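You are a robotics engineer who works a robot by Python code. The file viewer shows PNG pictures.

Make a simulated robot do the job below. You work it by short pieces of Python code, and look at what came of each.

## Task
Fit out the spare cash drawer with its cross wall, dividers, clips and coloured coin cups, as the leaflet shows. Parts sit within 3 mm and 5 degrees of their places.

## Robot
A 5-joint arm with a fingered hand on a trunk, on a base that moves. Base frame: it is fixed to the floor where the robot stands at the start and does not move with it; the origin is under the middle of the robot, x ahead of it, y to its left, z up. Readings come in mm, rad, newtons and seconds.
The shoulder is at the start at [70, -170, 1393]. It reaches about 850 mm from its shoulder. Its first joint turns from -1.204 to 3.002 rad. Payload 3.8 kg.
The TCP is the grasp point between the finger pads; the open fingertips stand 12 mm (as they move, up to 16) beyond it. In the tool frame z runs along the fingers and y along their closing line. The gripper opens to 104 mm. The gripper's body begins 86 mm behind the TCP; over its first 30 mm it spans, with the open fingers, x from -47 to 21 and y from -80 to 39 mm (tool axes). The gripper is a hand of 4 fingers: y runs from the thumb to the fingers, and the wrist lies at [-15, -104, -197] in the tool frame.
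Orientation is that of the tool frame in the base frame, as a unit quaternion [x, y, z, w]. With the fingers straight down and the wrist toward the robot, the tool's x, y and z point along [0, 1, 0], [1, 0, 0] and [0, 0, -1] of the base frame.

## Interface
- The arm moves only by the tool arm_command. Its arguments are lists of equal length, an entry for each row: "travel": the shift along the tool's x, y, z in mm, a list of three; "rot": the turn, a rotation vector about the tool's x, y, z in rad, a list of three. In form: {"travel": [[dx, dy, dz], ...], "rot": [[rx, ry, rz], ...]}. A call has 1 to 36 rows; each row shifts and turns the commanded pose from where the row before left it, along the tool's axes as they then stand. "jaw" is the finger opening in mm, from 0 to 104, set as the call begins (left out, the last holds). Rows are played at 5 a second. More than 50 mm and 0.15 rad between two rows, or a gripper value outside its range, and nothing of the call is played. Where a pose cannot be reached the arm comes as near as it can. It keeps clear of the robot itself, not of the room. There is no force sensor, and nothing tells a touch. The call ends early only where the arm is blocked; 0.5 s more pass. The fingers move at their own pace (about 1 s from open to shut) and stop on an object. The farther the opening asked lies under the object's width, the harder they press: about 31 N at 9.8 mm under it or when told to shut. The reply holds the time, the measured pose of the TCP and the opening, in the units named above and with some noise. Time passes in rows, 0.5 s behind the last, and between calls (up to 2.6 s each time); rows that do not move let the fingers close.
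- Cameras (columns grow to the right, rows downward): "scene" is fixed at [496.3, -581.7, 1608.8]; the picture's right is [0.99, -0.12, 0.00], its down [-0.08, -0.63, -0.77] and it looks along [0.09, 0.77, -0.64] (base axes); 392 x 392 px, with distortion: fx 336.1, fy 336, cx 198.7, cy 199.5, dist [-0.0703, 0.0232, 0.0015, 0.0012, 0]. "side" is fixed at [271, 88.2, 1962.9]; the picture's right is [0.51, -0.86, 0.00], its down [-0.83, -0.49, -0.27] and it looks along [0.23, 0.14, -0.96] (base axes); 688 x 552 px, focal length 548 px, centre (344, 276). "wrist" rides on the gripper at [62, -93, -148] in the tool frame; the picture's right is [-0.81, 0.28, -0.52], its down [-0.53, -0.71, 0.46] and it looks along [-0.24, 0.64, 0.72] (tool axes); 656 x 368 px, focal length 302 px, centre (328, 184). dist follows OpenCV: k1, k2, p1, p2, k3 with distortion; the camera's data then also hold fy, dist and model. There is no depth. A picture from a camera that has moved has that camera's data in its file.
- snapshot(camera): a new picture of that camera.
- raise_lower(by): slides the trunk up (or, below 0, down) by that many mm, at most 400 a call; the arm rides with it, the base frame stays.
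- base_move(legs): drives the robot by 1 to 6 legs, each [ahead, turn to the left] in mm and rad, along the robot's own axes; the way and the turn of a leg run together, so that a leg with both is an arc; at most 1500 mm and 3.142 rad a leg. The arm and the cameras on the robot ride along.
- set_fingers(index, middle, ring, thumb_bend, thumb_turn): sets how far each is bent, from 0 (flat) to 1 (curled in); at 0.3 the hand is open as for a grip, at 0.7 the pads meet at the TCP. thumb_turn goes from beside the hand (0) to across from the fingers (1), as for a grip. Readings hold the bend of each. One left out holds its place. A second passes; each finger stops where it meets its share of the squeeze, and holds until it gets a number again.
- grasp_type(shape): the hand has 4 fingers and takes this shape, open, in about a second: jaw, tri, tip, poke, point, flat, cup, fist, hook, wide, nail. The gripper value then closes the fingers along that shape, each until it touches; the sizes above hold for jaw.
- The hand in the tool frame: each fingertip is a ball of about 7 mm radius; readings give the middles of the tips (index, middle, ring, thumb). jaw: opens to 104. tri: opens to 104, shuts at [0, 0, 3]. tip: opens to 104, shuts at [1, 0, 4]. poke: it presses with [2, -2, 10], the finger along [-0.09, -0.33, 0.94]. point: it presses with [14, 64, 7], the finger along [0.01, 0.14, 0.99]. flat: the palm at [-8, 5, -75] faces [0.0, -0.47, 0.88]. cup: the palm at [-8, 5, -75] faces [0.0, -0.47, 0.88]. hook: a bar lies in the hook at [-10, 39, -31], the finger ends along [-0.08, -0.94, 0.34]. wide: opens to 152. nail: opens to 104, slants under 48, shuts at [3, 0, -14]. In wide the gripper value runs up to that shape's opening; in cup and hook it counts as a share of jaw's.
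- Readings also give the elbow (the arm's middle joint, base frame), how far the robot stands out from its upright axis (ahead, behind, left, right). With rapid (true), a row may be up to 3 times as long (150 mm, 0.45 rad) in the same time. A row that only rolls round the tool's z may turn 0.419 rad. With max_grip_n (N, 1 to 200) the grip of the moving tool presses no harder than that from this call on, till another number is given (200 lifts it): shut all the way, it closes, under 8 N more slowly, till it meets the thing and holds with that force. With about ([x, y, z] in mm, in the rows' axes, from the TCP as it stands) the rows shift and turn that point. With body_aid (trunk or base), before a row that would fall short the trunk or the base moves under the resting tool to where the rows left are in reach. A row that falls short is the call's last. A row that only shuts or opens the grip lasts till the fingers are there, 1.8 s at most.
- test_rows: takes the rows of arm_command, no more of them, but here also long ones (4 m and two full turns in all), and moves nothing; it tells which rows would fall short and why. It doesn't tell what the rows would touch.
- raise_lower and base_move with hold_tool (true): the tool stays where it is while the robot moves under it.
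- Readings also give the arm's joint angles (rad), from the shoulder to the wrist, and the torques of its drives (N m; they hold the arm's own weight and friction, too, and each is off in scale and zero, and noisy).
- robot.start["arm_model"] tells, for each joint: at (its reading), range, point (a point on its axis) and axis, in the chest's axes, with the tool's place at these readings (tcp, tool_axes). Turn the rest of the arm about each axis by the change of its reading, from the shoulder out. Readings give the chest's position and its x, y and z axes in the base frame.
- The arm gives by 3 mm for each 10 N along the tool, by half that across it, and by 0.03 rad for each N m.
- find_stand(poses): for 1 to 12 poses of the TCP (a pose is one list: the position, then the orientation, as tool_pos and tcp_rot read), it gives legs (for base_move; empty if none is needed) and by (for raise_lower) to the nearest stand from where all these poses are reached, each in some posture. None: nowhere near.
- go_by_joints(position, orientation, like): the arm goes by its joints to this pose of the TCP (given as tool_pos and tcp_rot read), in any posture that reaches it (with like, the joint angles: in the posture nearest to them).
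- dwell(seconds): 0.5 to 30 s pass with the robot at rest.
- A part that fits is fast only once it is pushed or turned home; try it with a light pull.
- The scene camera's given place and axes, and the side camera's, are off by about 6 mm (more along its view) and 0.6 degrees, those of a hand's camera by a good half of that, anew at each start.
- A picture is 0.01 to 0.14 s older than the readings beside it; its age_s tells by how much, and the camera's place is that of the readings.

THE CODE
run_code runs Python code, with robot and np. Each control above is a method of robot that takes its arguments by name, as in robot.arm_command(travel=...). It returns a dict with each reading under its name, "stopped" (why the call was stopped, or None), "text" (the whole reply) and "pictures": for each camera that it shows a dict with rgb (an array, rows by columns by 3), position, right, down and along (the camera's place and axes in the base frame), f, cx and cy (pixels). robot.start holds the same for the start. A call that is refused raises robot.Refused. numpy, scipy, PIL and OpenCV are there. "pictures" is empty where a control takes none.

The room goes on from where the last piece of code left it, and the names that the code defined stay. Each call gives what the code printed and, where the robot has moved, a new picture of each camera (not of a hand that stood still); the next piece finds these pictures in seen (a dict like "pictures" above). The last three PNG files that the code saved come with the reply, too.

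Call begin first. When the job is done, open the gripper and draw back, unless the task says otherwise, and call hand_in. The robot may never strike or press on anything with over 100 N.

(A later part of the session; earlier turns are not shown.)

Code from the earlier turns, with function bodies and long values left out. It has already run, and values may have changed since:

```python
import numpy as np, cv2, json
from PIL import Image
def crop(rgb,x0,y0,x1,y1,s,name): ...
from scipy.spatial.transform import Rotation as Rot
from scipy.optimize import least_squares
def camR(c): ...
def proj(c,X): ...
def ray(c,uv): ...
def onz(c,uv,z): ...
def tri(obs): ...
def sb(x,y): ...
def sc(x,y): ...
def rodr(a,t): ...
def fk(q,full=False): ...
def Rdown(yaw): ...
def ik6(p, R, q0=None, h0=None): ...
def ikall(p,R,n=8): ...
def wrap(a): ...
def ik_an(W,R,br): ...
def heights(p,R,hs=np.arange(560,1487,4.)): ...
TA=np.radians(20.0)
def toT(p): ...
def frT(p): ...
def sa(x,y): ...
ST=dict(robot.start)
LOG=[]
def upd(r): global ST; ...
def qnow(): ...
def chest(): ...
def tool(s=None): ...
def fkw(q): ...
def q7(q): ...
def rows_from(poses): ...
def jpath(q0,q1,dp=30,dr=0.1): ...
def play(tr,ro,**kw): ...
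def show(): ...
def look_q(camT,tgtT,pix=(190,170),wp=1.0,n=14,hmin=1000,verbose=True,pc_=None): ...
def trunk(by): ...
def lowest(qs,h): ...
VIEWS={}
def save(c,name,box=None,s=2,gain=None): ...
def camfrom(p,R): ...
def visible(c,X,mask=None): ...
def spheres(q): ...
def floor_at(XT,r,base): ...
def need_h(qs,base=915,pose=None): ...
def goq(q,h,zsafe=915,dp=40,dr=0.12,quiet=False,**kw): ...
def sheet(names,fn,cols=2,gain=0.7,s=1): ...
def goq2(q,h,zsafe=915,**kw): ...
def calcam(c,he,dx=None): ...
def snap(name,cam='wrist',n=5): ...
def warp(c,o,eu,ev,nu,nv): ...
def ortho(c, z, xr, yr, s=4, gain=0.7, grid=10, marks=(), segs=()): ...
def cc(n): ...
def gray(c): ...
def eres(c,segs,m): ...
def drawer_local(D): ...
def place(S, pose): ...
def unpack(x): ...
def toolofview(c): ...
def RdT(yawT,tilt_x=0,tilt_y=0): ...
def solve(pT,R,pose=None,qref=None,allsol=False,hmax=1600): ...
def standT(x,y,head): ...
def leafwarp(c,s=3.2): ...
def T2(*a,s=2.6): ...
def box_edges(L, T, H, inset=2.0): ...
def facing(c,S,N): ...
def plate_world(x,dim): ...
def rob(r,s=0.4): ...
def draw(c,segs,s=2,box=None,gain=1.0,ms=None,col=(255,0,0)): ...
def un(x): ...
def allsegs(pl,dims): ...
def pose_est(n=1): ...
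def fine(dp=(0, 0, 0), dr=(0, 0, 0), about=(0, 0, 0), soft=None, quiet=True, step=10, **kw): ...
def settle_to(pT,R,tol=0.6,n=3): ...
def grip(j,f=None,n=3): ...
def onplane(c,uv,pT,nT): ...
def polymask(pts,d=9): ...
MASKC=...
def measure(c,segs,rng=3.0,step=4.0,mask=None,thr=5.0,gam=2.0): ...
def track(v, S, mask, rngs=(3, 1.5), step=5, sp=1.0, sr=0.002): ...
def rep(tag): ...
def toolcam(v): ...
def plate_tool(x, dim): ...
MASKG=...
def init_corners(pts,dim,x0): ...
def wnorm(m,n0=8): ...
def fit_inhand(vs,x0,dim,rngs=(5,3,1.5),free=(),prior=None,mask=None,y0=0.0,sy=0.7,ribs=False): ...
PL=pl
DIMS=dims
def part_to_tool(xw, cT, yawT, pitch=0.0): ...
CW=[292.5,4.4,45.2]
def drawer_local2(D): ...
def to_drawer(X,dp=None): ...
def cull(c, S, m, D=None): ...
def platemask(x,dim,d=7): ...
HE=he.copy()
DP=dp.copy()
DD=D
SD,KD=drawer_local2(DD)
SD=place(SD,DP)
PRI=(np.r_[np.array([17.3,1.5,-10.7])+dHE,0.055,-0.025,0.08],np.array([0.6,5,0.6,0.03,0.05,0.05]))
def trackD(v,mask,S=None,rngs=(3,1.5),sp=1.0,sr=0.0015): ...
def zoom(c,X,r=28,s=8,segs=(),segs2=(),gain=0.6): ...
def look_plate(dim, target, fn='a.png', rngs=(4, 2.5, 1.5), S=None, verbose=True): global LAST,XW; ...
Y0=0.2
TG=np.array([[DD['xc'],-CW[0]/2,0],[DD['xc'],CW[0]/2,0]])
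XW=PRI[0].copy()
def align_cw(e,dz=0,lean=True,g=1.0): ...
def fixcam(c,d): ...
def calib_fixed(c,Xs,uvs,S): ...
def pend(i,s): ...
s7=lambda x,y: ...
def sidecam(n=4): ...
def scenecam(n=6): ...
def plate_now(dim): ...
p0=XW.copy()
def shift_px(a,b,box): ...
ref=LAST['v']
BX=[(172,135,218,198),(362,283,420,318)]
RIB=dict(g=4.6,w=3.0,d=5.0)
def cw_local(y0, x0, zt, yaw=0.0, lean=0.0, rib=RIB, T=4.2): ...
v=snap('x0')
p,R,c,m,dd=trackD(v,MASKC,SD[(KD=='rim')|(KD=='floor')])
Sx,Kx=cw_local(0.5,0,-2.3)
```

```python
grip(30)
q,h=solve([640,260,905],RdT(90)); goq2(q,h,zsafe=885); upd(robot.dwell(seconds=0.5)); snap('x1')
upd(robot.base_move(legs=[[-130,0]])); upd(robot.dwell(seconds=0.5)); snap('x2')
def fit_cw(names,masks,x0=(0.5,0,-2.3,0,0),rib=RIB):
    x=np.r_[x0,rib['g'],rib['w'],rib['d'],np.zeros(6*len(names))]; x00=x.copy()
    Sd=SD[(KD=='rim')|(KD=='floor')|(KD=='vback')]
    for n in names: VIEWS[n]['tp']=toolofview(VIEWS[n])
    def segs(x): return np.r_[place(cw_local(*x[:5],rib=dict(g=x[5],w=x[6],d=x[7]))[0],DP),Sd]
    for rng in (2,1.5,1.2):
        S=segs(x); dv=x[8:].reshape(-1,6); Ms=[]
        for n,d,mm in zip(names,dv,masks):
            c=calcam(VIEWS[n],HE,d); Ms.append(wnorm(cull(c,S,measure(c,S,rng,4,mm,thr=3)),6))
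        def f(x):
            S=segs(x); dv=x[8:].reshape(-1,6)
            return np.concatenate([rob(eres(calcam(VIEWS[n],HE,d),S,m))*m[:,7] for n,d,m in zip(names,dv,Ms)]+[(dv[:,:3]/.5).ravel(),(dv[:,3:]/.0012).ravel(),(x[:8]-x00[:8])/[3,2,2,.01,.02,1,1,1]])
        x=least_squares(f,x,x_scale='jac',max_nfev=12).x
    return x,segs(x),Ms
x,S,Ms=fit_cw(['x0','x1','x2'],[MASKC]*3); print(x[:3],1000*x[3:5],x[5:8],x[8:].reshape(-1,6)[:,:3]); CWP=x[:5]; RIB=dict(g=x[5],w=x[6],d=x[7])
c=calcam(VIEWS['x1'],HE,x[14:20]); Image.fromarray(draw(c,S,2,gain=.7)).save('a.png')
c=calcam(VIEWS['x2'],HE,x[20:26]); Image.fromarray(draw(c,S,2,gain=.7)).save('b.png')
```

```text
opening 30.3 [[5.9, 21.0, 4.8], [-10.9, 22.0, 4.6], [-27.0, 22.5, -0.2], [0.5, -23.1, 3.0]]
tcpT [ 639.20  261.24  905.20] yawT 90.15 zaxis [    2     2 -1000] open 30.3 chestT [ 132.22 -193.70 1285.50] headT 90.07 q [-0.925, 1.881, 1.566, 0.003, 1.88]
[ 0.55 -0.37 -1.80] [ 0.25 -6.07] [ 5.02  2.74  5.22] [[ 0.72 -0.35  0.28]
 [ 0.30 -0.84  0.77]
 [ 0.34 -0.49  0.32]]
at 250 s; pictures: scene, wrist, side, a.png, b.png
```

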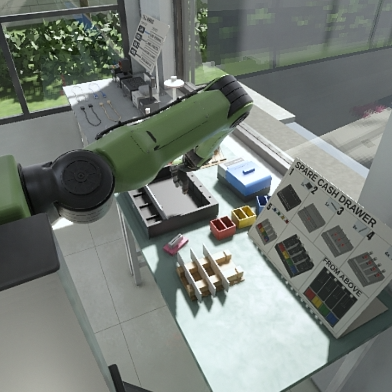

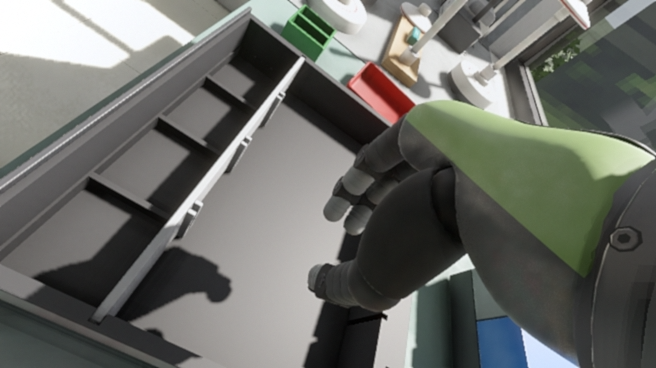

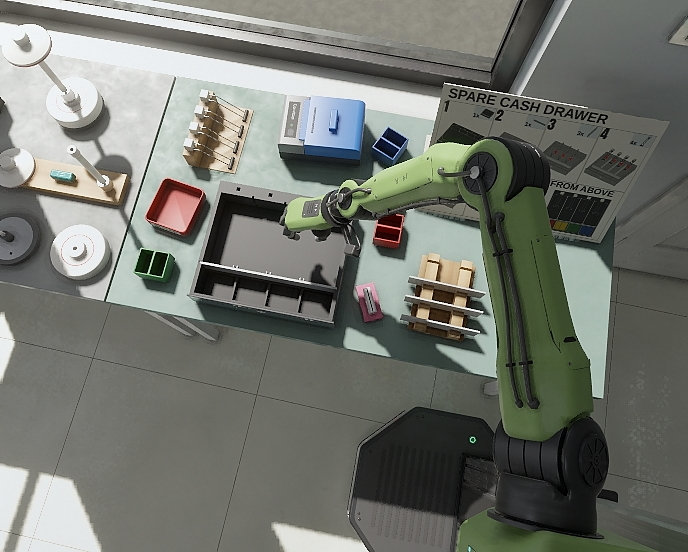

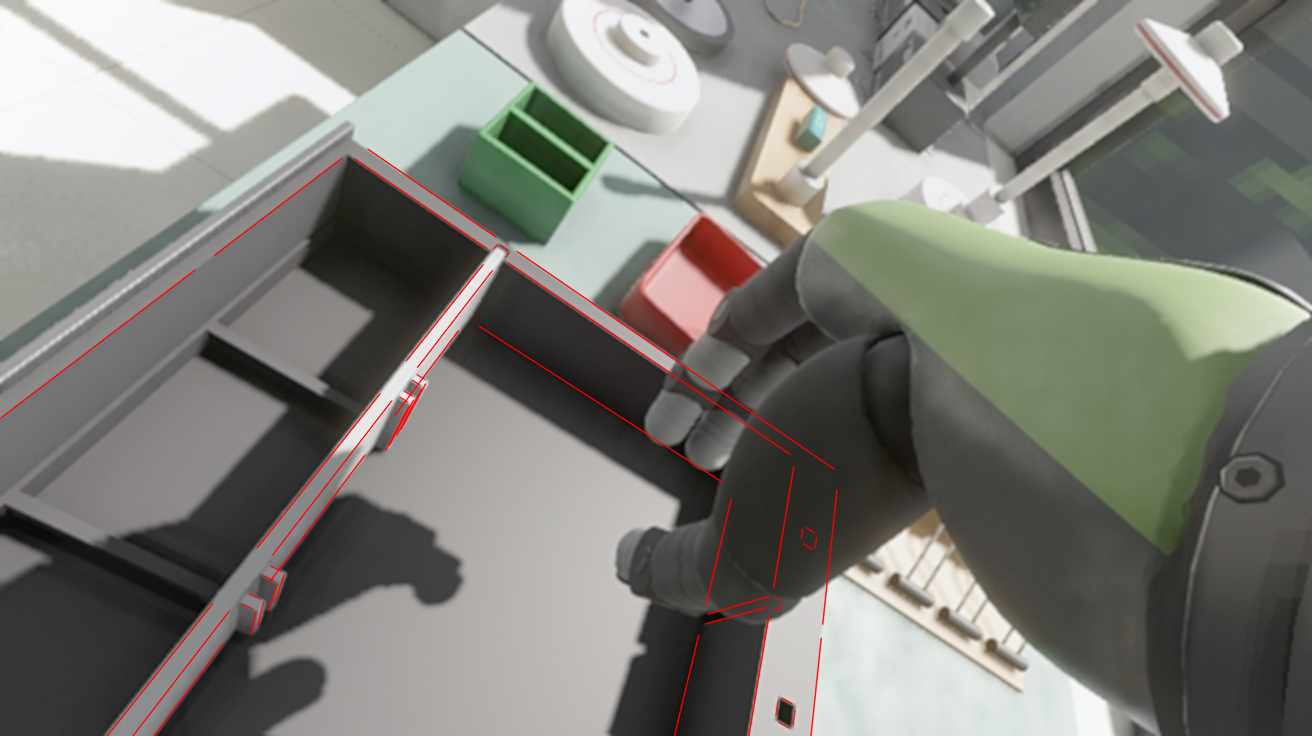

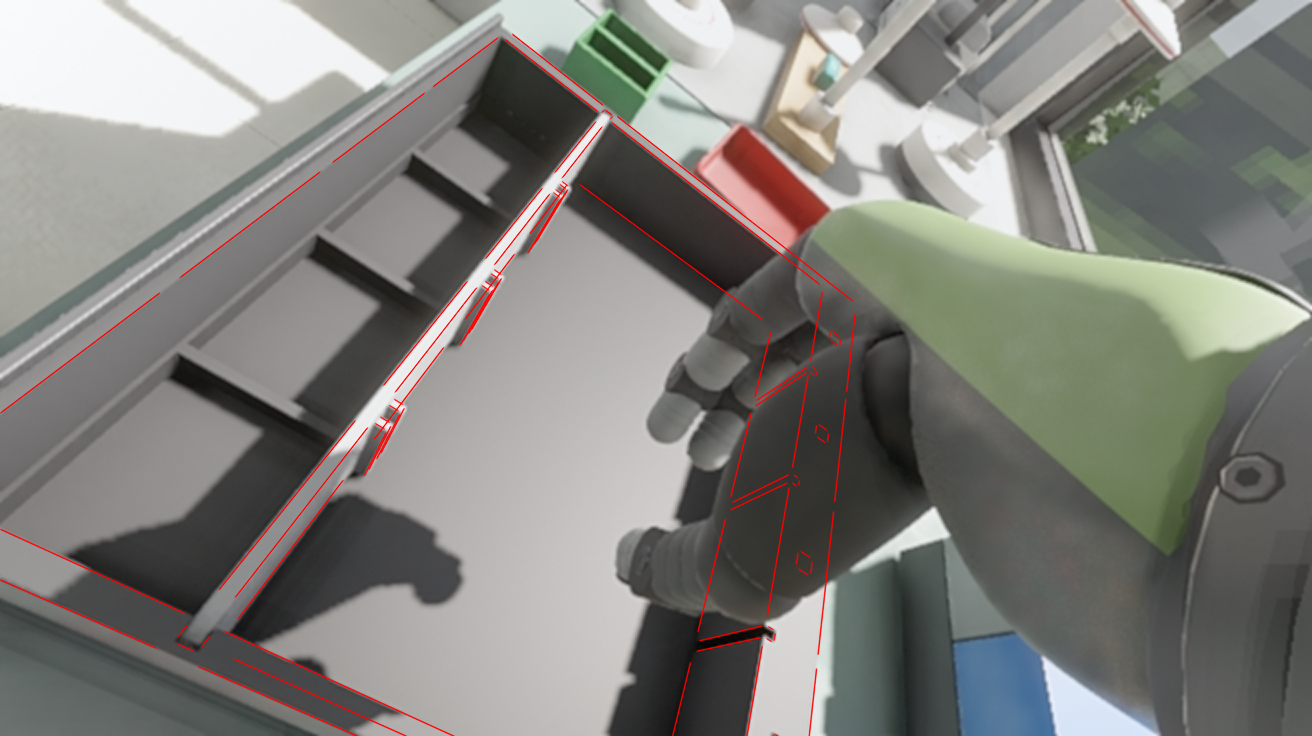

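```python
def scan(pT,R,ys,X=None,head=None,hlim=1420):
    pc,Rc=chest(); X=toT(pc)[0] if X is None else X; head=np.degrees(np.arctan2(Rc[1,0],Rc[0,0])-TA) if head is None else head
    for y0 in ys:
        for k in solve(pT,R,standT(X,y0,head),allsol=True):
            if k['h']>1000: print('  Y',y0,'h %.0f'%k['h'],np.round(k['q'],2).tolist(),'m %.2f'%k['m'],np.round(k['g'],1))
for i in (1,2,3):
    print('d',i); scan([PL[i,0],PL[i,1],844],RdT(-1),[-420,-460,-500,-540,-580,-620])
print('place'); scan([640,270,844],RdT(94.5),[-150,-180,-210,-240])
```

```text
d 1
  Y -420 h 1397 [-0.5, 0.7, 1.79, -1.41, 1.9] m 0.60 [-0.40 -2.40  2.30]
  Y -460 h 1386 [-0.37, 0.68, 1.75, -1.47, 1.81] m 0.54 [-0.80 -2.40  2.20]
  Y -500 h 1367 [-0.24, 0.66, 1.72, -1.54, 1.73] m 0.47 [-1.30 -2.40  2.10]
  Y -540 h 1339 [-0.11, 0.65, 1.7, -1.63, 1.65] m 0.38 [-1.70 -2.40  2.00]
  Y -580 h 1296 [0.03, 0.65, 1.7, -1.74, 1.57] m 0.27 [-2.20 -2.40  1.70]
  Y -620 h 1224 [0.22, 0.66, 1.72, -1.91, 1.45] m 0.10 [-2.90 -2.50  1.10]
d 2
  Y -420 h 1349 [-0.53, 0.71, 2.03, -1.62, 1.92] m 0.38 [-0.60 -3.30  2.60]
  Y -460 h 1336 [-0.39, 0.68, 1.99, -1.7, 1.83] m 0.31 [-1.10 -3.40  2.50]
  Y -500 h 1313 [-0.24, 0.66, 1.97, -1.78, 1.74] m 0.22 [-1.70 -3.40  2.30]
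  Y -540 h 1276 [-0.09, 0.65, 1.95, -1.89, 1.64] m 0.12 [-2.20 -3.40  2.00]
d 3
  Y -420 h 1288 [-0.51, 0.71, 2.28, -1.89, 1.91] m 0.12 [-1.00 -5.00  3.00]
  Y -460 h 1269 [-0.34, 0.67, 2.24, -1.98, 1.8] m 0.02 [-1.70 -5.10  2.70]
place
  Y -150 h 1247 [-0.92, 1.76, 1.57, 0.05, 1.7] m 0.23 [-9.90  1.70 12.60]
  Y -180 h 1222 [-0.91, 1.86, 1.54, 0.08, 1.8] m 0.24 [-6.80  1.40  8.00]
  Y -210 h 1196 [-0.91, 1.95, 1.49, 0.13, 1.89] m 0.24 [-5.20  1.30  5.70]
  Y -240 h 1166 [-0.9, 2.04, 1.43, 0.19, 1.98] m 0.25 [-4.40  1.30  4.30]
at 250 s; pictures: none, as the robot has not moved
```

```python
def drive_to_Y(y):
    d=y-toT(chest()[0])[1]
    if abs(d)>4: upd(robot.base_move(legs=[[float(d),0]]))
def fit_rack(v,idx,mask=MASKC):
    # re-measures plates idx (x,y,yaw each) in this view; returns their poses relative to the tool estimate
    c=calcam(v,HE); out={}
    for i in idx:
        x0=PL[i].copy(); x=x0.copy()
        for rng in (4,2,1.5):
            S,N,K=plate_world(x,DIMS[i]); vv=(facing(c,S,N).max(1)>0.1)&(K!='bot'); m=wnorm(measure(c,S[vv],rng,3,mask))
            x=least_squares(lambda x:np.r_[rob(eres(c,plate_world(x,DIMS[i])[0][vv],m),0.3*rng)*m[:,7],(x-x0)/[2,2,0.4,0.01,0.002,0.02]],x,x_scale=[1,1,1,.01,.01,.01]).x
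        out[i]=x
    return out,c
def hover_plate(i,off=4.):
    u=np.array([np.cos(PL[i,3]),np.sin(PL[i,3]),0]); G=PL[i,:3]+off*u; yawG=np.degrees(PL[i,3])-90
    q,h=solve([G[0],G[1],880],RdT(yawG)); goq2(q,h,zsafe=865); upd(robot.dwell(seconds=0.5))
    for it in range(3):
        v=snap('g',n=3); o,c=fit_rack(v,[i]); x=o[i]; p,R=toolofview(v)
        u=np.array([np.cos(x[3]),np.sin(x[3]),0]); G=x[:3]+off*u; dp=G-toT(p); dr=toT(Rot.from_matrix(RdT(np.degrees(x[3])-90)@R.T).as_rotvec())
        print('plate',x[:3],np.degrees(x[3:]),'err',dp,1000*dr)
        if np.abs(dp[:2]).max()<0.6 and np.abs(dr).max()<0.006 or it==2: break
        fine((dp[0],dp[1],0),dr)
    S,N,K=plate_world(x,DIMS[i]); Image.fromarray(draw(c,S[facing(c,S,N).max(1)>0.05],2)).save('a.png')
    return R.T@(frT(x[:3])-p)
trunk(40); grip(20); drive_to_Y(-460); ct=hover_plate(1); print(ct)
```

```text
opening 20.5 [[5.9, 16.7, 4.1], [-11.4, 17.2, 3.9], [-26.5, 17.8, 0.8], [-0.1, -16.4, 1.8]]
tcpT [ 605.11 -165.44  880.10] yawT -0.94 zaxis [    1    -4 -1000] open 20.7 chestT [ 131.93 -460.28 1419.20] headT 90.15 q [-0.339, 0.67, 1.735, -1.48, 1.794]
plate [ 604.00 -173.84  854.17] [87.98  0.01 -1.00] err [ -0.50  -4.37 -25.83] [  3.85  -0.13 -17.83]
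plate [ 603.75 -172.68  854.09] [88.02  0.00 -1.12] err [  0.22   0.63 -25.37] [-5.45 -1.41  0.05]
plate [ 604.38 -173.85  854.06] [87.98  0.00 -1.11] err [ -0.22  -0.57 -25.14] [ 2.80 -0.61  0.12]
[-4.51 -0.18 25.15]
at 263 s; pictures: scene, wrist, side, a.png
```

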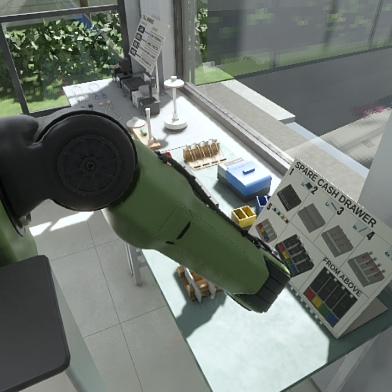

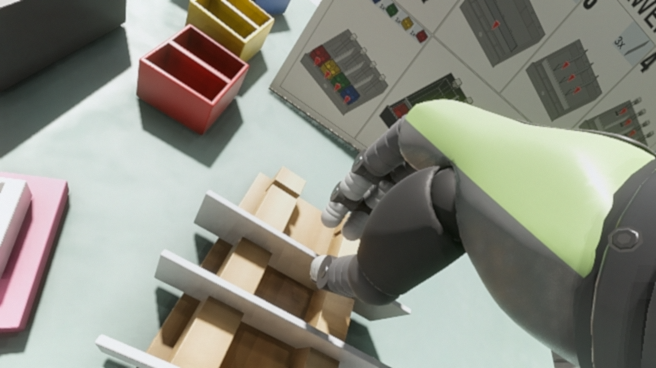

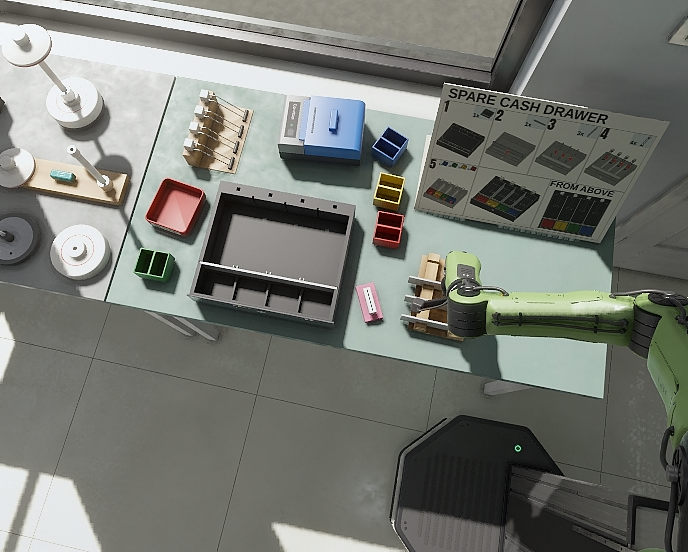

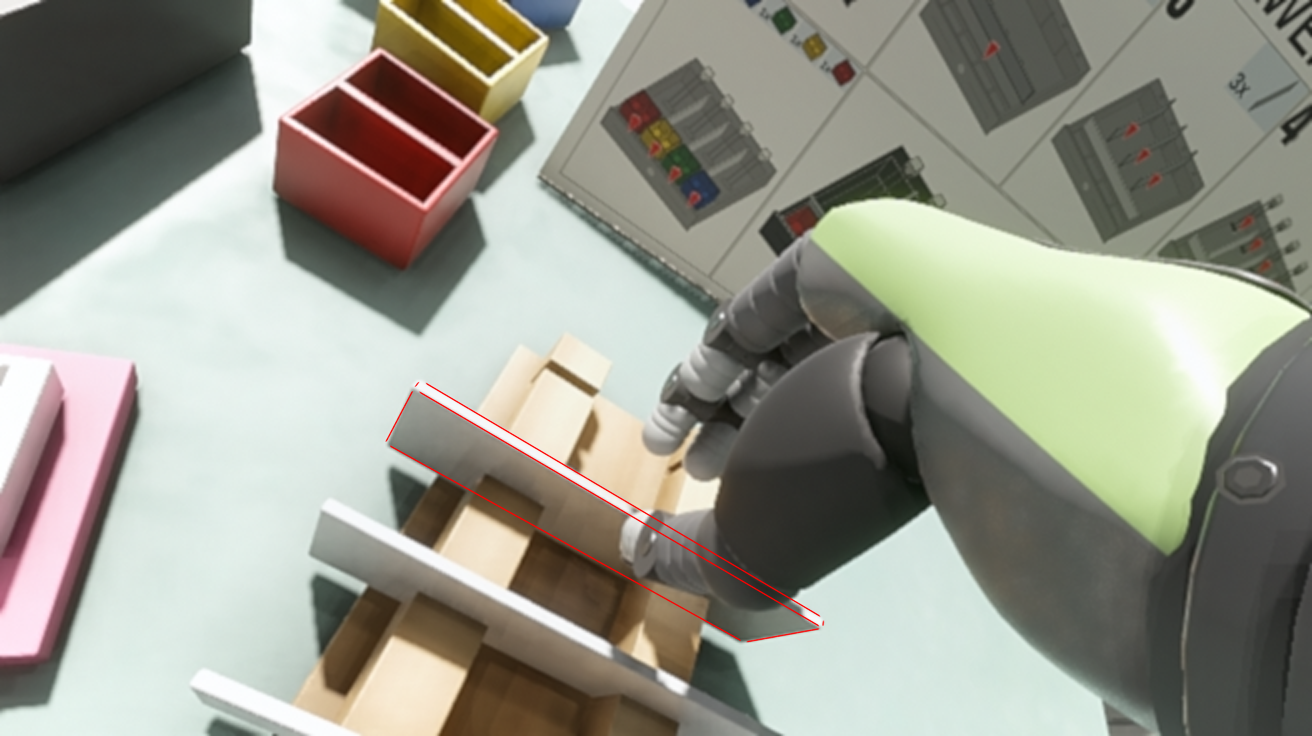

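```python
DV=[161.8,3.4,45.2]
def coarse_inhand(v,x0,dim,grid):
    g=cv2.GaussianBlur(np.asarray(v['rgb'],np.float32),(0,0),1.0); gx=cv2.Sobel(g,cv2.CV_32F,1,0)/8; gy=cv2.Sobel(g,cv2.CV_32F,0,1)/8; c0=camfrom(np.zeros(3),np.eye(3)); best=None
    ts=np.linspace(0.05,0.95,14); piv=np.array([0,0,3.5])
    S0_,N0,K0=plate_tool(np.r_[x0[:3],0,0,0],dim); vv=(facing(c0,S0_,N0).max(1)>0.1)&(K0!='tend'); S0_=S0_[vv]
    X0=S0_[:,None,0]+ts[None,:,None]*(S0_[:,None,1]-S0_[:,None,0])
    for rx in grid[0]:
      for ry in grid[1]:
        for rz in grid[2]:
            R=Rot.from_rotvec([rx,ry,rz]).as_matrix(); X=(X0-piv)@R.T+piv; uv=proj(c0,X.reshape(-1,3)).reshape(len(X),-1,2)
            d=uv[:,-1]-uv[:,0]; d/=np.linalg.norm(d,axis=1)[:,None]; u=np.clip(uv[...,0],0,655).astype(int); w=np.clip(uv[...,1],0,367).astype(int)
            s=np.abs(-gx[w,u]*d[:,None,1,None]+gy[w,u]*d[:,None,0,None]).max(-1); s=np.sqrt(np.minimum(s,20))*(1-MASKG[w,u]); s=s.sum()
            if best is None or s>best[0]: best=(s,np.r_[R@(x0[:3]-piv)+piv,rx,ry,rz])
    return best[1]
GRID=(np.arange(-0.06,0.13,0.02),np.arange(-0.03,0.031,0.015),np.arange(-0.04,0.2,0.008))
def grasp_plate(ct):
    global XW,PRI
    trunk(-(ct[2]+10.3)); v=snap('g',n=3)
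    x0=np.array([ct[0],ct[1],-10.3,0,0,0]); x,d,im,sd=fit_inhand([v],x0,DV,rngs=(3,2,1.5),prior=(x0,np.array([1.5,1,0.7,0.02,0.003,0.01])),sy=5,mask=MASKC|MASKG); print('before',x[:3],1000*x[3:6])
    grip(0,25,n=5); trunk(10); trunk(15); trunk(20); upd(robot.dwell(seconds=3))
    v=snap('w',n=3); x0=np.r_[x[0],0.2,x[2],0,0,0]; XW=coarse_inhand(v,x0,DV,GRID); print('coarse',XW[:3],1000*XW[3:])
    PRI=(np.r_[x[0],XW[1],x[2],XW[3],0,XW[5]],np.array([0.6,5,0.6,0.04,0.03,0.06]))
    x,d,im,sd=fit_inhand([v],XW,DV,rngs=(4,2.5,1.5),prior=PRI,y0=Y0); XW=x[:6]; print('held',x[:3],1000*x[3:6]); Image.fromarray(im).save('a.png')
grasp_plate(ct)
```

```text
before [-4.90  0.00 -9.44] [-2.31  0.92  0.56]
opening 0.0 [[7.9, 5.0, 4.1], [-11.0, 5.3, 3.7], [-28.2, 3.8, 0.7], [1.4, -8.2, 2.2]]
coarse [-4.56  0.33 -9.56] [ 80.00 -30.00 192.00]
held [-4.67 -0.61 -9.37] [ 58.56 -13.11 188.55]
at 272 s; pictures: scene, wrist, side, a.png
```

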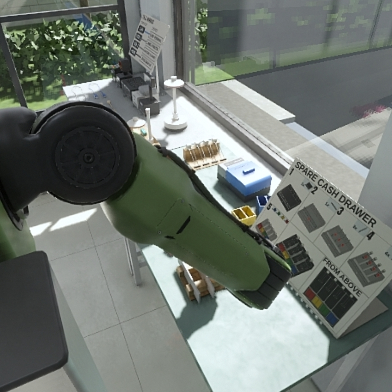

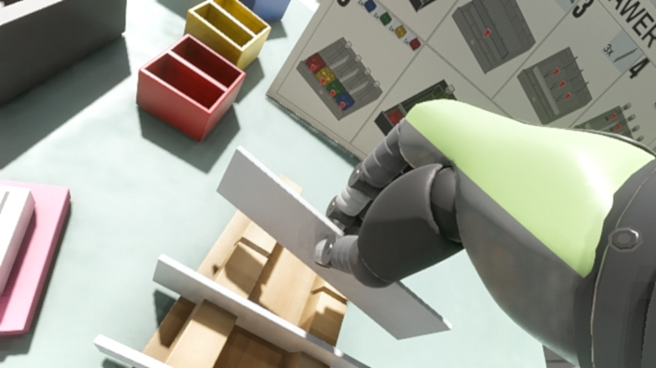

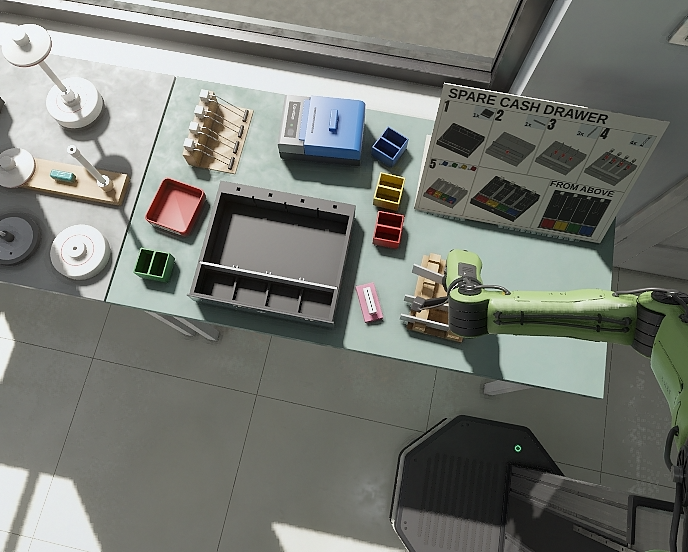

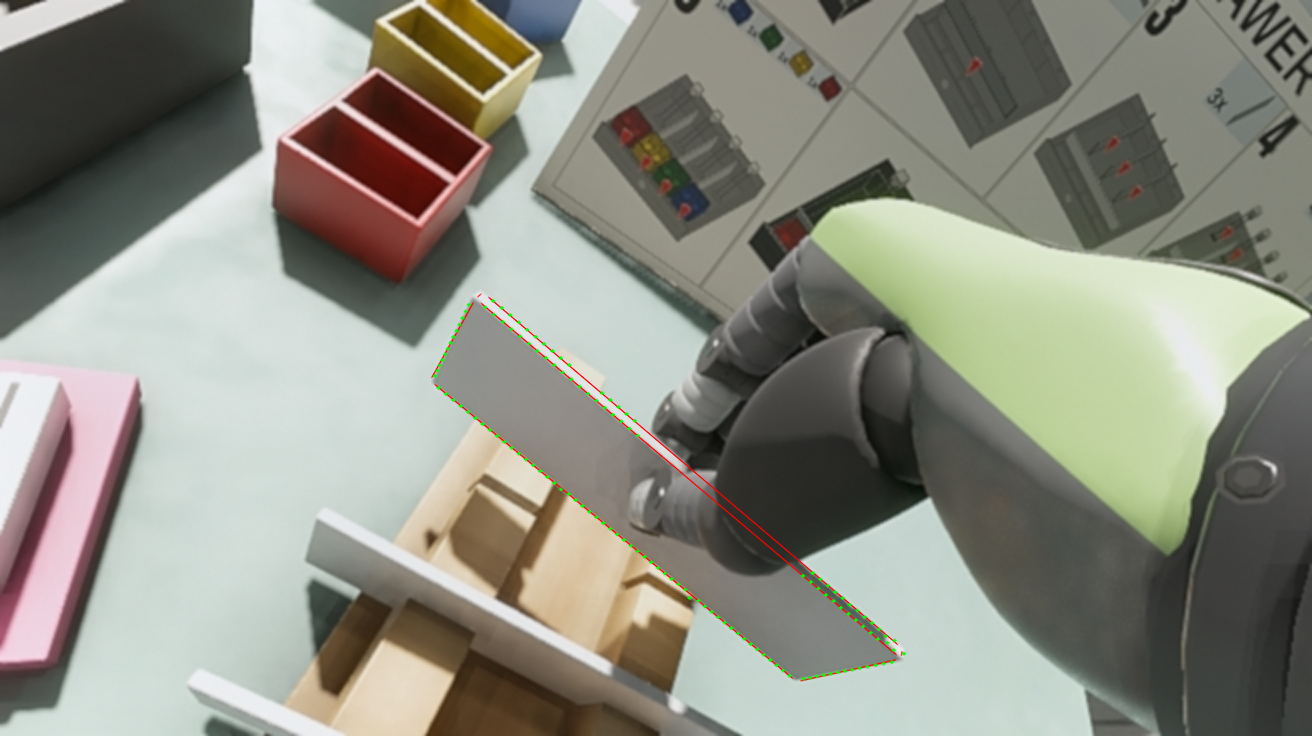

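```python
SX,KX=cw_local(*CWP,rib=RIB); SX=place(SX,DP)
SDV=np.r_[SD[(KD=='rim')|(KD=='floor')|(KD=='vback')],SX[(KX!='bot')&(KX!='ribv')],SD[(KD=='grid')&(to_drawer(SD.mean(1))[:,0]<-190)]]
def div_target(k):
    xm=(DD['xc']+CWP[1]+2.1+DD['xs'])/2
    return np.array([[xm-DV[0]/2,k*DD['pitch']+CWP[0],0],[xm+DV[0]/2,k*DD['pitch'],0]])
def div_pose(k,zb,pitch=-0.03):
    tg=div_target(k); return part_to_tool(XW,toT(place(tg.mean(0)+[0,0,zb+DV[2]],DP)),90+np.degrees(DP[3]),pitch)
EXTRA=[([x_,y_,z_],12) for x_,y_ in ((77,15),(-85,-16),(0,0)) for z_ in (-10,35)]
pT,R=div_pose(1,25); print(pT); scan(pT,R,[-130,-160,-190,-220])
```

```text
[ 635.56  271.05  918.84]
  Y -160 h 1309 [-0.86, 1.73, 1.56, 0.11, 1.58] m 0.29 [-13.20   2.30  14.90]
  Y -190 h 1280 [-0.85, 1.83, 1.53, 0.14, 1.68] m 0.30 [-8.50  1.70  8.70]
  Y -220 h 1249 [-0.84, 1.93, 1.49, 0.19, 1.78] m 0.31 [-6.40  1.50  5.90]
at 272 s; pictures: none, as the robot has not moved
```

```python
def align_div(e,lean=True):
    m=e.mean(0); yaw=-(e[1,1]-e[0,1])/DV[0]
    fine((-m[0],-m[1],0),(LAST['up'][1] if lean else 0,0,yaw),about=LAST['ends_t'].mean(0))
def approach_div(k,ybase):
    global TG
    TG=div_target(k); top=ST['trunk travel left (down, up)'][1]
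    trunk(min(top-1,935-tool()[0][2])); drive_to_Y(ybase)
    pT,R=div_pose(k,25); q,h=solve(pT,R,qref=np.array([-0.85,1.83,1.53,0.14,1.68])); goq2(q,h,zsafe=868,dp=25,dr=0.08); upd(robot.dwell(seconds=2))
    e=look_plate(DV,TG,None,rngs=(7,3,1.5),S=SDV); align_div(e); e=look_plate(DV,TG,None,S=SDV)
    trunk(8-e[:,2].min()); e=look_plate(DV,TG,'a.png',S=SDV); Image.fromarray(LAST['im']).save('b.png'); return e
e=approach_div(1,-190)
```

```text
tcpT [ 636.22  262.42  920.90] yawT 100.41 zaxis [  11   57 -998] open 0.0 chestT [ 131.73 -190.97 1290.40] headT 90.15 q [-0.852, 1.799, 1.541, 0.129, 1.648]
inhand [-4.54 -0.26 -9.42] [ 73.15  -2.45 166.83] | A [  1.40 -11.01  25.16] B [ 1.32 -6.64 28.43] lean [-20.54  14.13] | d [ 0.24 -0.59  0.16] 233
inhand [-4.58 -0.60 -9.36] [ 72.88 -14.72 170.17] | A [  0.01   0.62  24.31] B [-0.08 -0.51 29.70] lean [-33.28   0.32] | d [ 0.45 -0.68  0.35] 209
inhand [-4.59 -0.56 -9.26] [ 69.20 -16.94 171.72] | A [ 0.44  1.38  8.03] B [  0.33   0.08  13.72] lean [-35.21  -3.70] | d [ 1.54 -0.31  0.26] 220
at 289 s; pictures: scene, wrist, side, a.png, b.png
```

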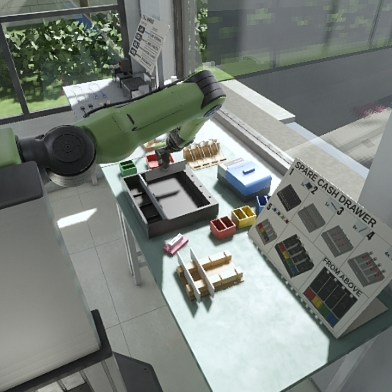

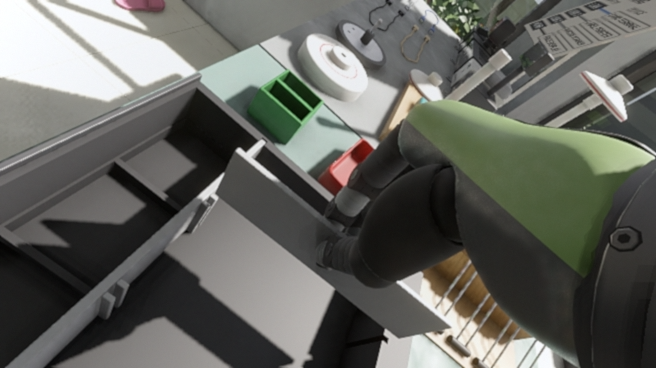

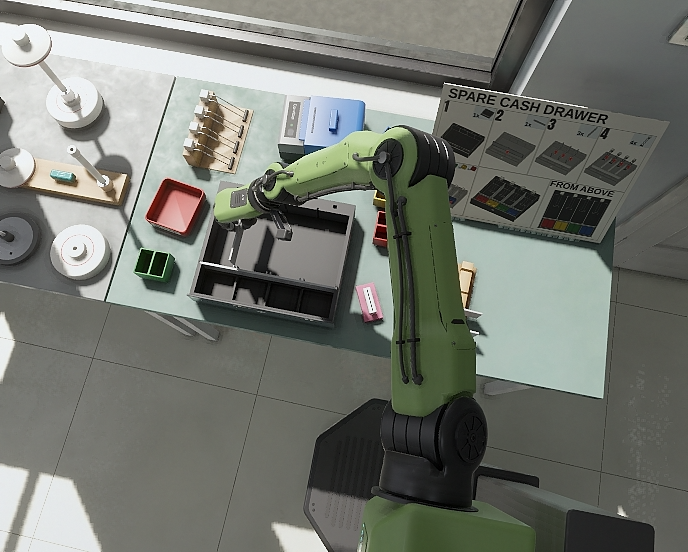

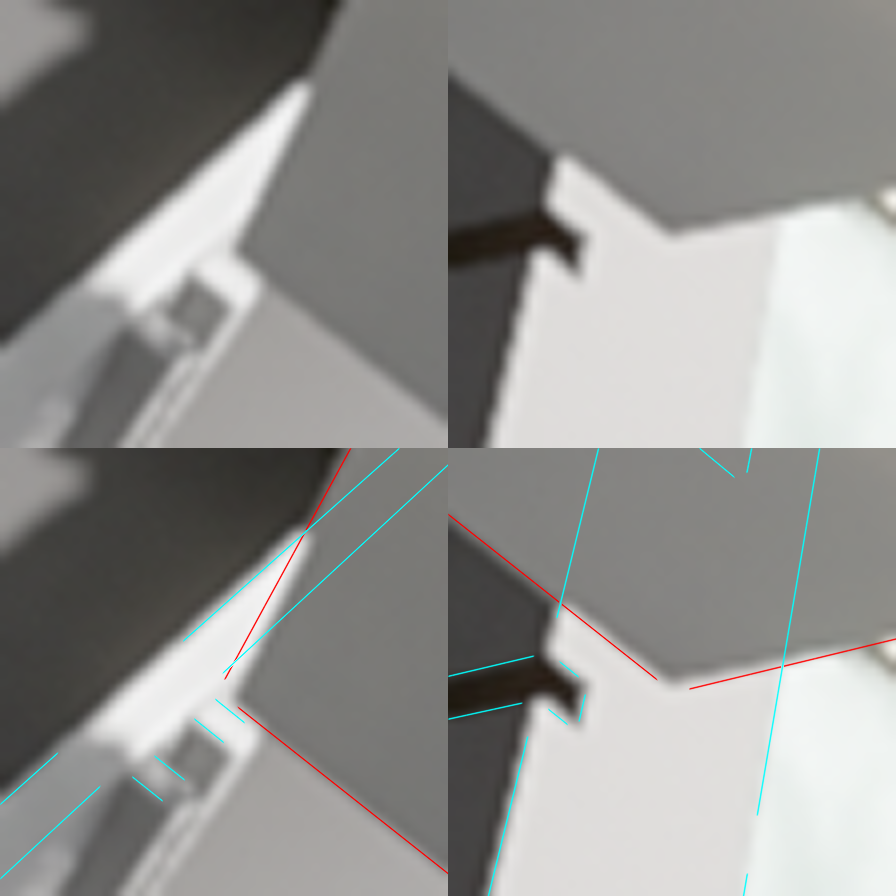

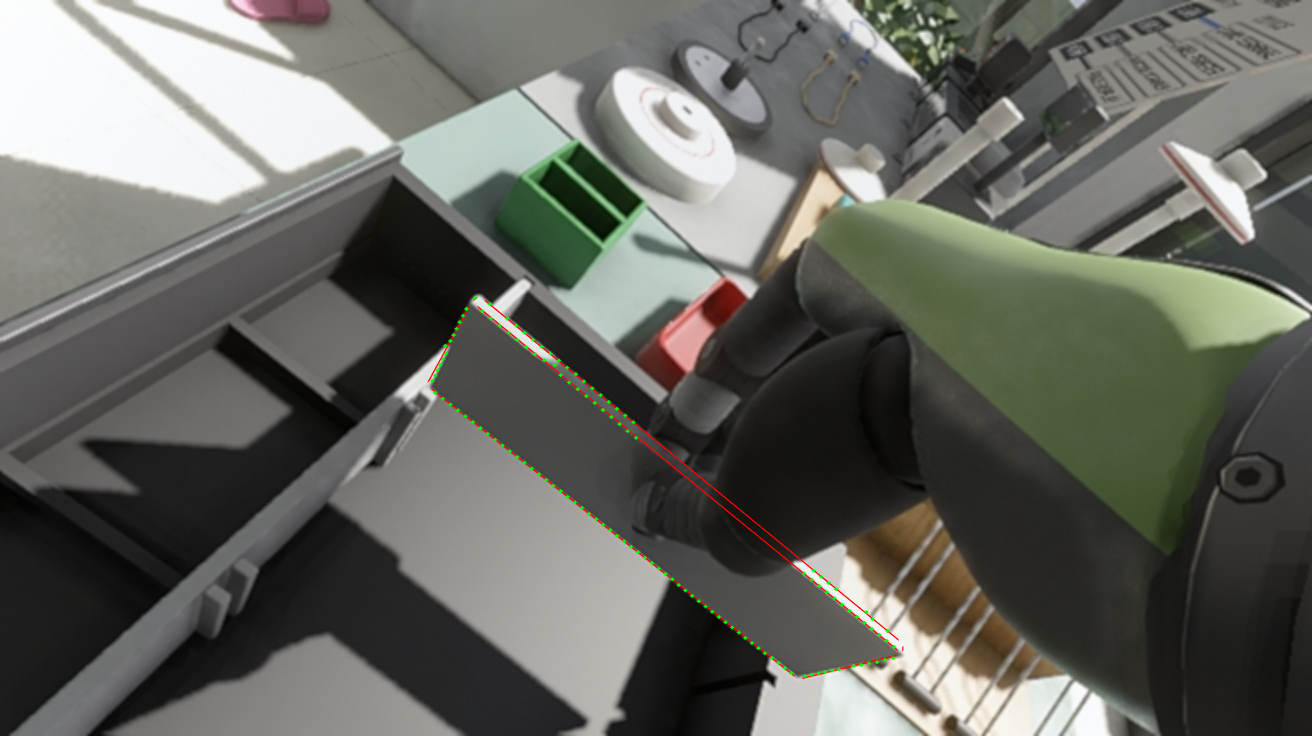

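```python
def lp(fn=None): return look_plate(DV,TG,fn,S=SDV)
def enter_A(e):
    for zt in (3.0,0.3):
        for it in range(3):
            if np.abs(e[0,1])>0.3 or abs(e[1,1])>1.0 or abs(e[:,0].mean())>0.6: align_div(e,lean=False); e=lp()
            else: break
        if e[0,2]>zt+0.5: trunk(zt-e[0,2]); e=lp('a.png')
    for it in range(3):
        if abs(e[0,1])>0.3: fine((0,-e[0,1],0)); e=lp('a.png')
    trunk(-3.8-e[0,2]); e=lp('b.png'); return e
e=enter_A(e)
```

```text
inhand [-4.64 -0.97 -8.86] [ 54.75 -16.13 144.17] | A [ 0.54 -2.33  7.37] B [  0.41   2.17  12.47] lean [-31.09 -18.26] | d [ 1.13  0.67  0.50] 222
inhand [-4.54 -0.98 -8.90] [ 55.49  -9.76 142.97] | A [-0.87 -0.82  8.34] B [-0.92 -0.38 12.47] lean [-25.53 -15.89] | d [ 0.90 -0.32  0.15] 221
inhand [-4.53 -0.97 -8.89] [ 55.49 -10.13 143.09] | A [-0.03 -0.03  8.11] B [-0.08  0.70 12.06] lean [-24.42 -16.11] | d [ 0.62  0.01  0.71] 221
inhand [-4.82 -0.76 -8.86] [ 59.37  -8.90 146.24] | A [ 0.60  0.36  2.81] B [ 0.56  0.43  6.68] lean [-23.96 -13.24] | d [ 0.29 -0.60  0.20] 224
inhand [-4.46 -0.83 -9.01] [ 61.04  -8.66 146.85] | A [-0.93 -0.38  2.84] B [-0.98 -0.45  6.63] lean [-23.46 -11.29] | d [ 0.65  0.66 -0.05] 219
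inhand [-4.87 -0.74 -8.83] [ 61.29  -7.79 145.68] | A [ 0.36  0.55  3.46] B [ 0.31  0.65  7.39] lean [-24.32 -10.48] | d [ 0.58  0.11  0.01] 226
inhand [-4.83 -0.76 -8.86] [ 61.28  -8.27 146.06] | A [ 0.63 -0.47  2.67] B [ 0.59 -0.35  6.41] lean [-23.16 -11.61] | d [ 1.47 -0.11 -0.19] 220
inhand [-4.68 -0.80 -8.92] [ 61.22  -7.38 146.27] | A [ 0.21 -0.43  0.89] B [ 0.16 -0.41  4.81] lean [-24.28 -10.63] | d [ 0.49 -0.40 -0.45] 223
inhand [-4.84 -0.81 -8.88] [ 61.25  -5.29 146.77] | A [ 0.40 -0.64  0.92] B [ 0.36 -0.75  4.55] lean [-22.50 -10.32] | d [ 0.54 -0.35 -0.41] 220
inhand [-4.85 -0.75 -8.79] [ 61.52  -6.09 147.24] | A [ 0.49  0.76  0.23] B [ 0.45  0.67  3.76] lean [-21.85  -9.81] | d [ 0.02  0.33  0.72] 221
inhand [-4.79 -0.77 -8.83] [ 61.49  -6.94 147.89] | A [ 0.99  0.47  0.30] B [ 0.95  0.31  3.69] lean [-21.00 -10.79] | d [-0.47 -0.22  0.42] 223
inhand [-4.95 -0.85 -8.98] [ 54.05  -6.46 160.73] | A [ 0.81  1.75 -3.32] B [ 0.75 -0.57  0.06] lean [-21.22 -18.22] | d [ 0.52  0.34  0.42] 219
at 300 s; pictures: scene, wrist, side, a.png, b.png
```

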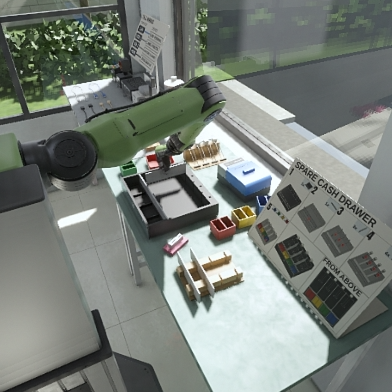

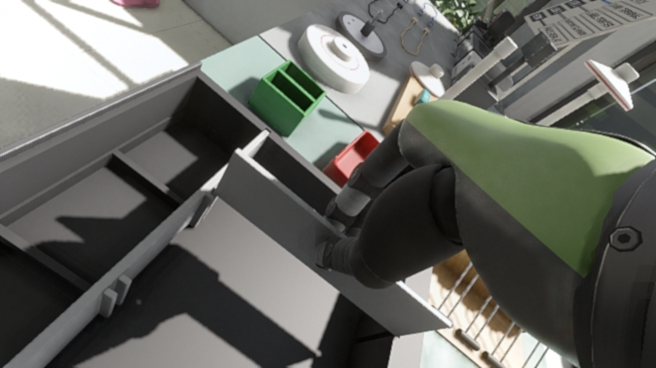

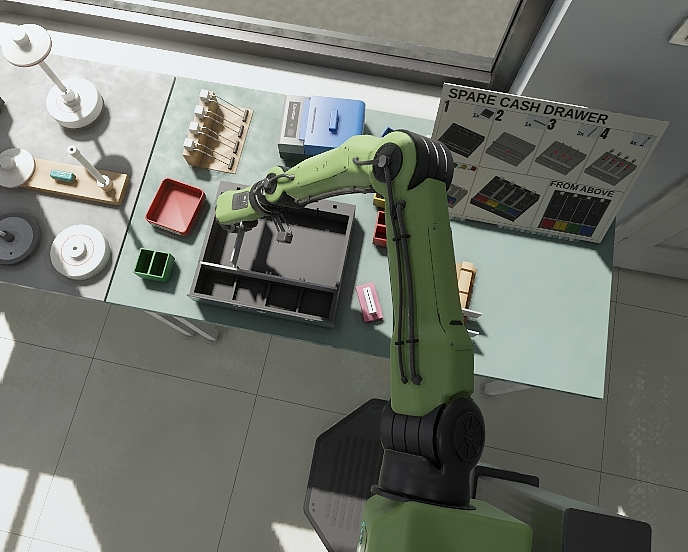

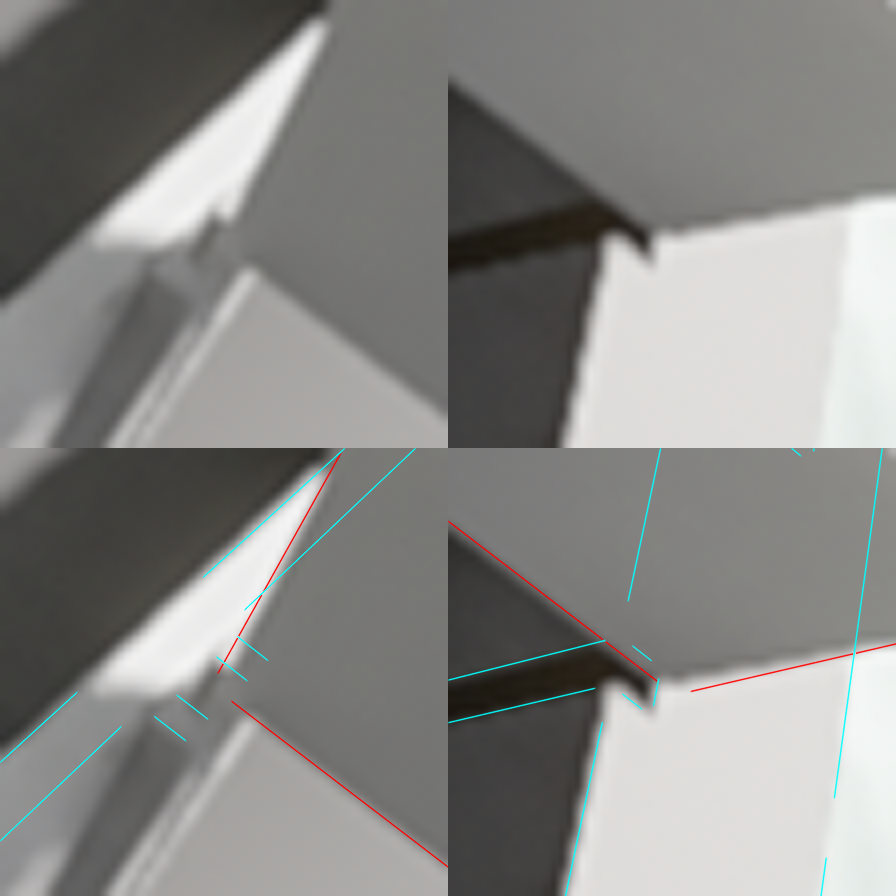

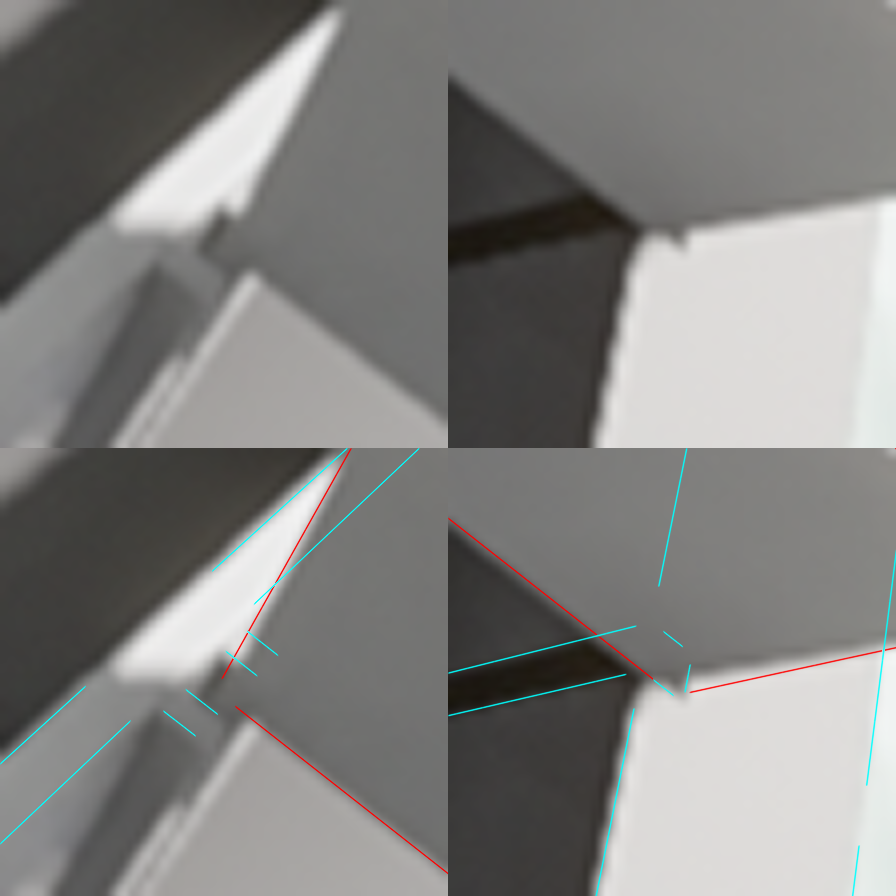

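```python
v=snap('w',n=8); c=LAST['c']; c=dict(c); c['rgb']=v['rgb']
a=draw(c,[],10,(180,170,250,240),gain=0.9); b=draw(c,[],10,(365,305,428,368),gain=0.7); b=np.pad(b,((0,70),(0,0),(0,0)))
Image.fromarray(np.hstack([a,b])).save('a.png')
Sw,Nw=plate_now(DV); c=sidecam(); vv=facing(c,Sw,Nw).max(1)>0.05
a=np.hstack([draw(c,[],11,(210,225,270,280)),draw(c,np.r_[Sw[vv],SX[KX=='ribt']],11,(210,225,270,280))])
c=scenecam(); vv=facing(c,Sw,Nw).max(1)>0.05
b=np.hstack([draw(c,[],11,(135,150,195,195)),draw(c,Sw[vv],11,(135,150,195,195))]); Image.fromarray(np.vstack([a,b])).save('b.png')
print([l['joint torques'] for l in LOG[-60::12]])
```

```text
[[11.43, 6.15, 0.17, -3.18, -0.11, 0.55, 0.02], [8.98, 8.54, 0.43, -1.73, -0.1, -0.13, -0.02], [2.89, 8.66, 0.38, 3.58, -0.09, 0.03, 0.0], [7.57, 9.93, 0.13, -1.86, -0.13, -0.09, 0.04], [7.75, 10.49, 0.22, -1.98, -0.07, 0.07, 0.06]]
at 300 s; pictures: a.png, b.png
```

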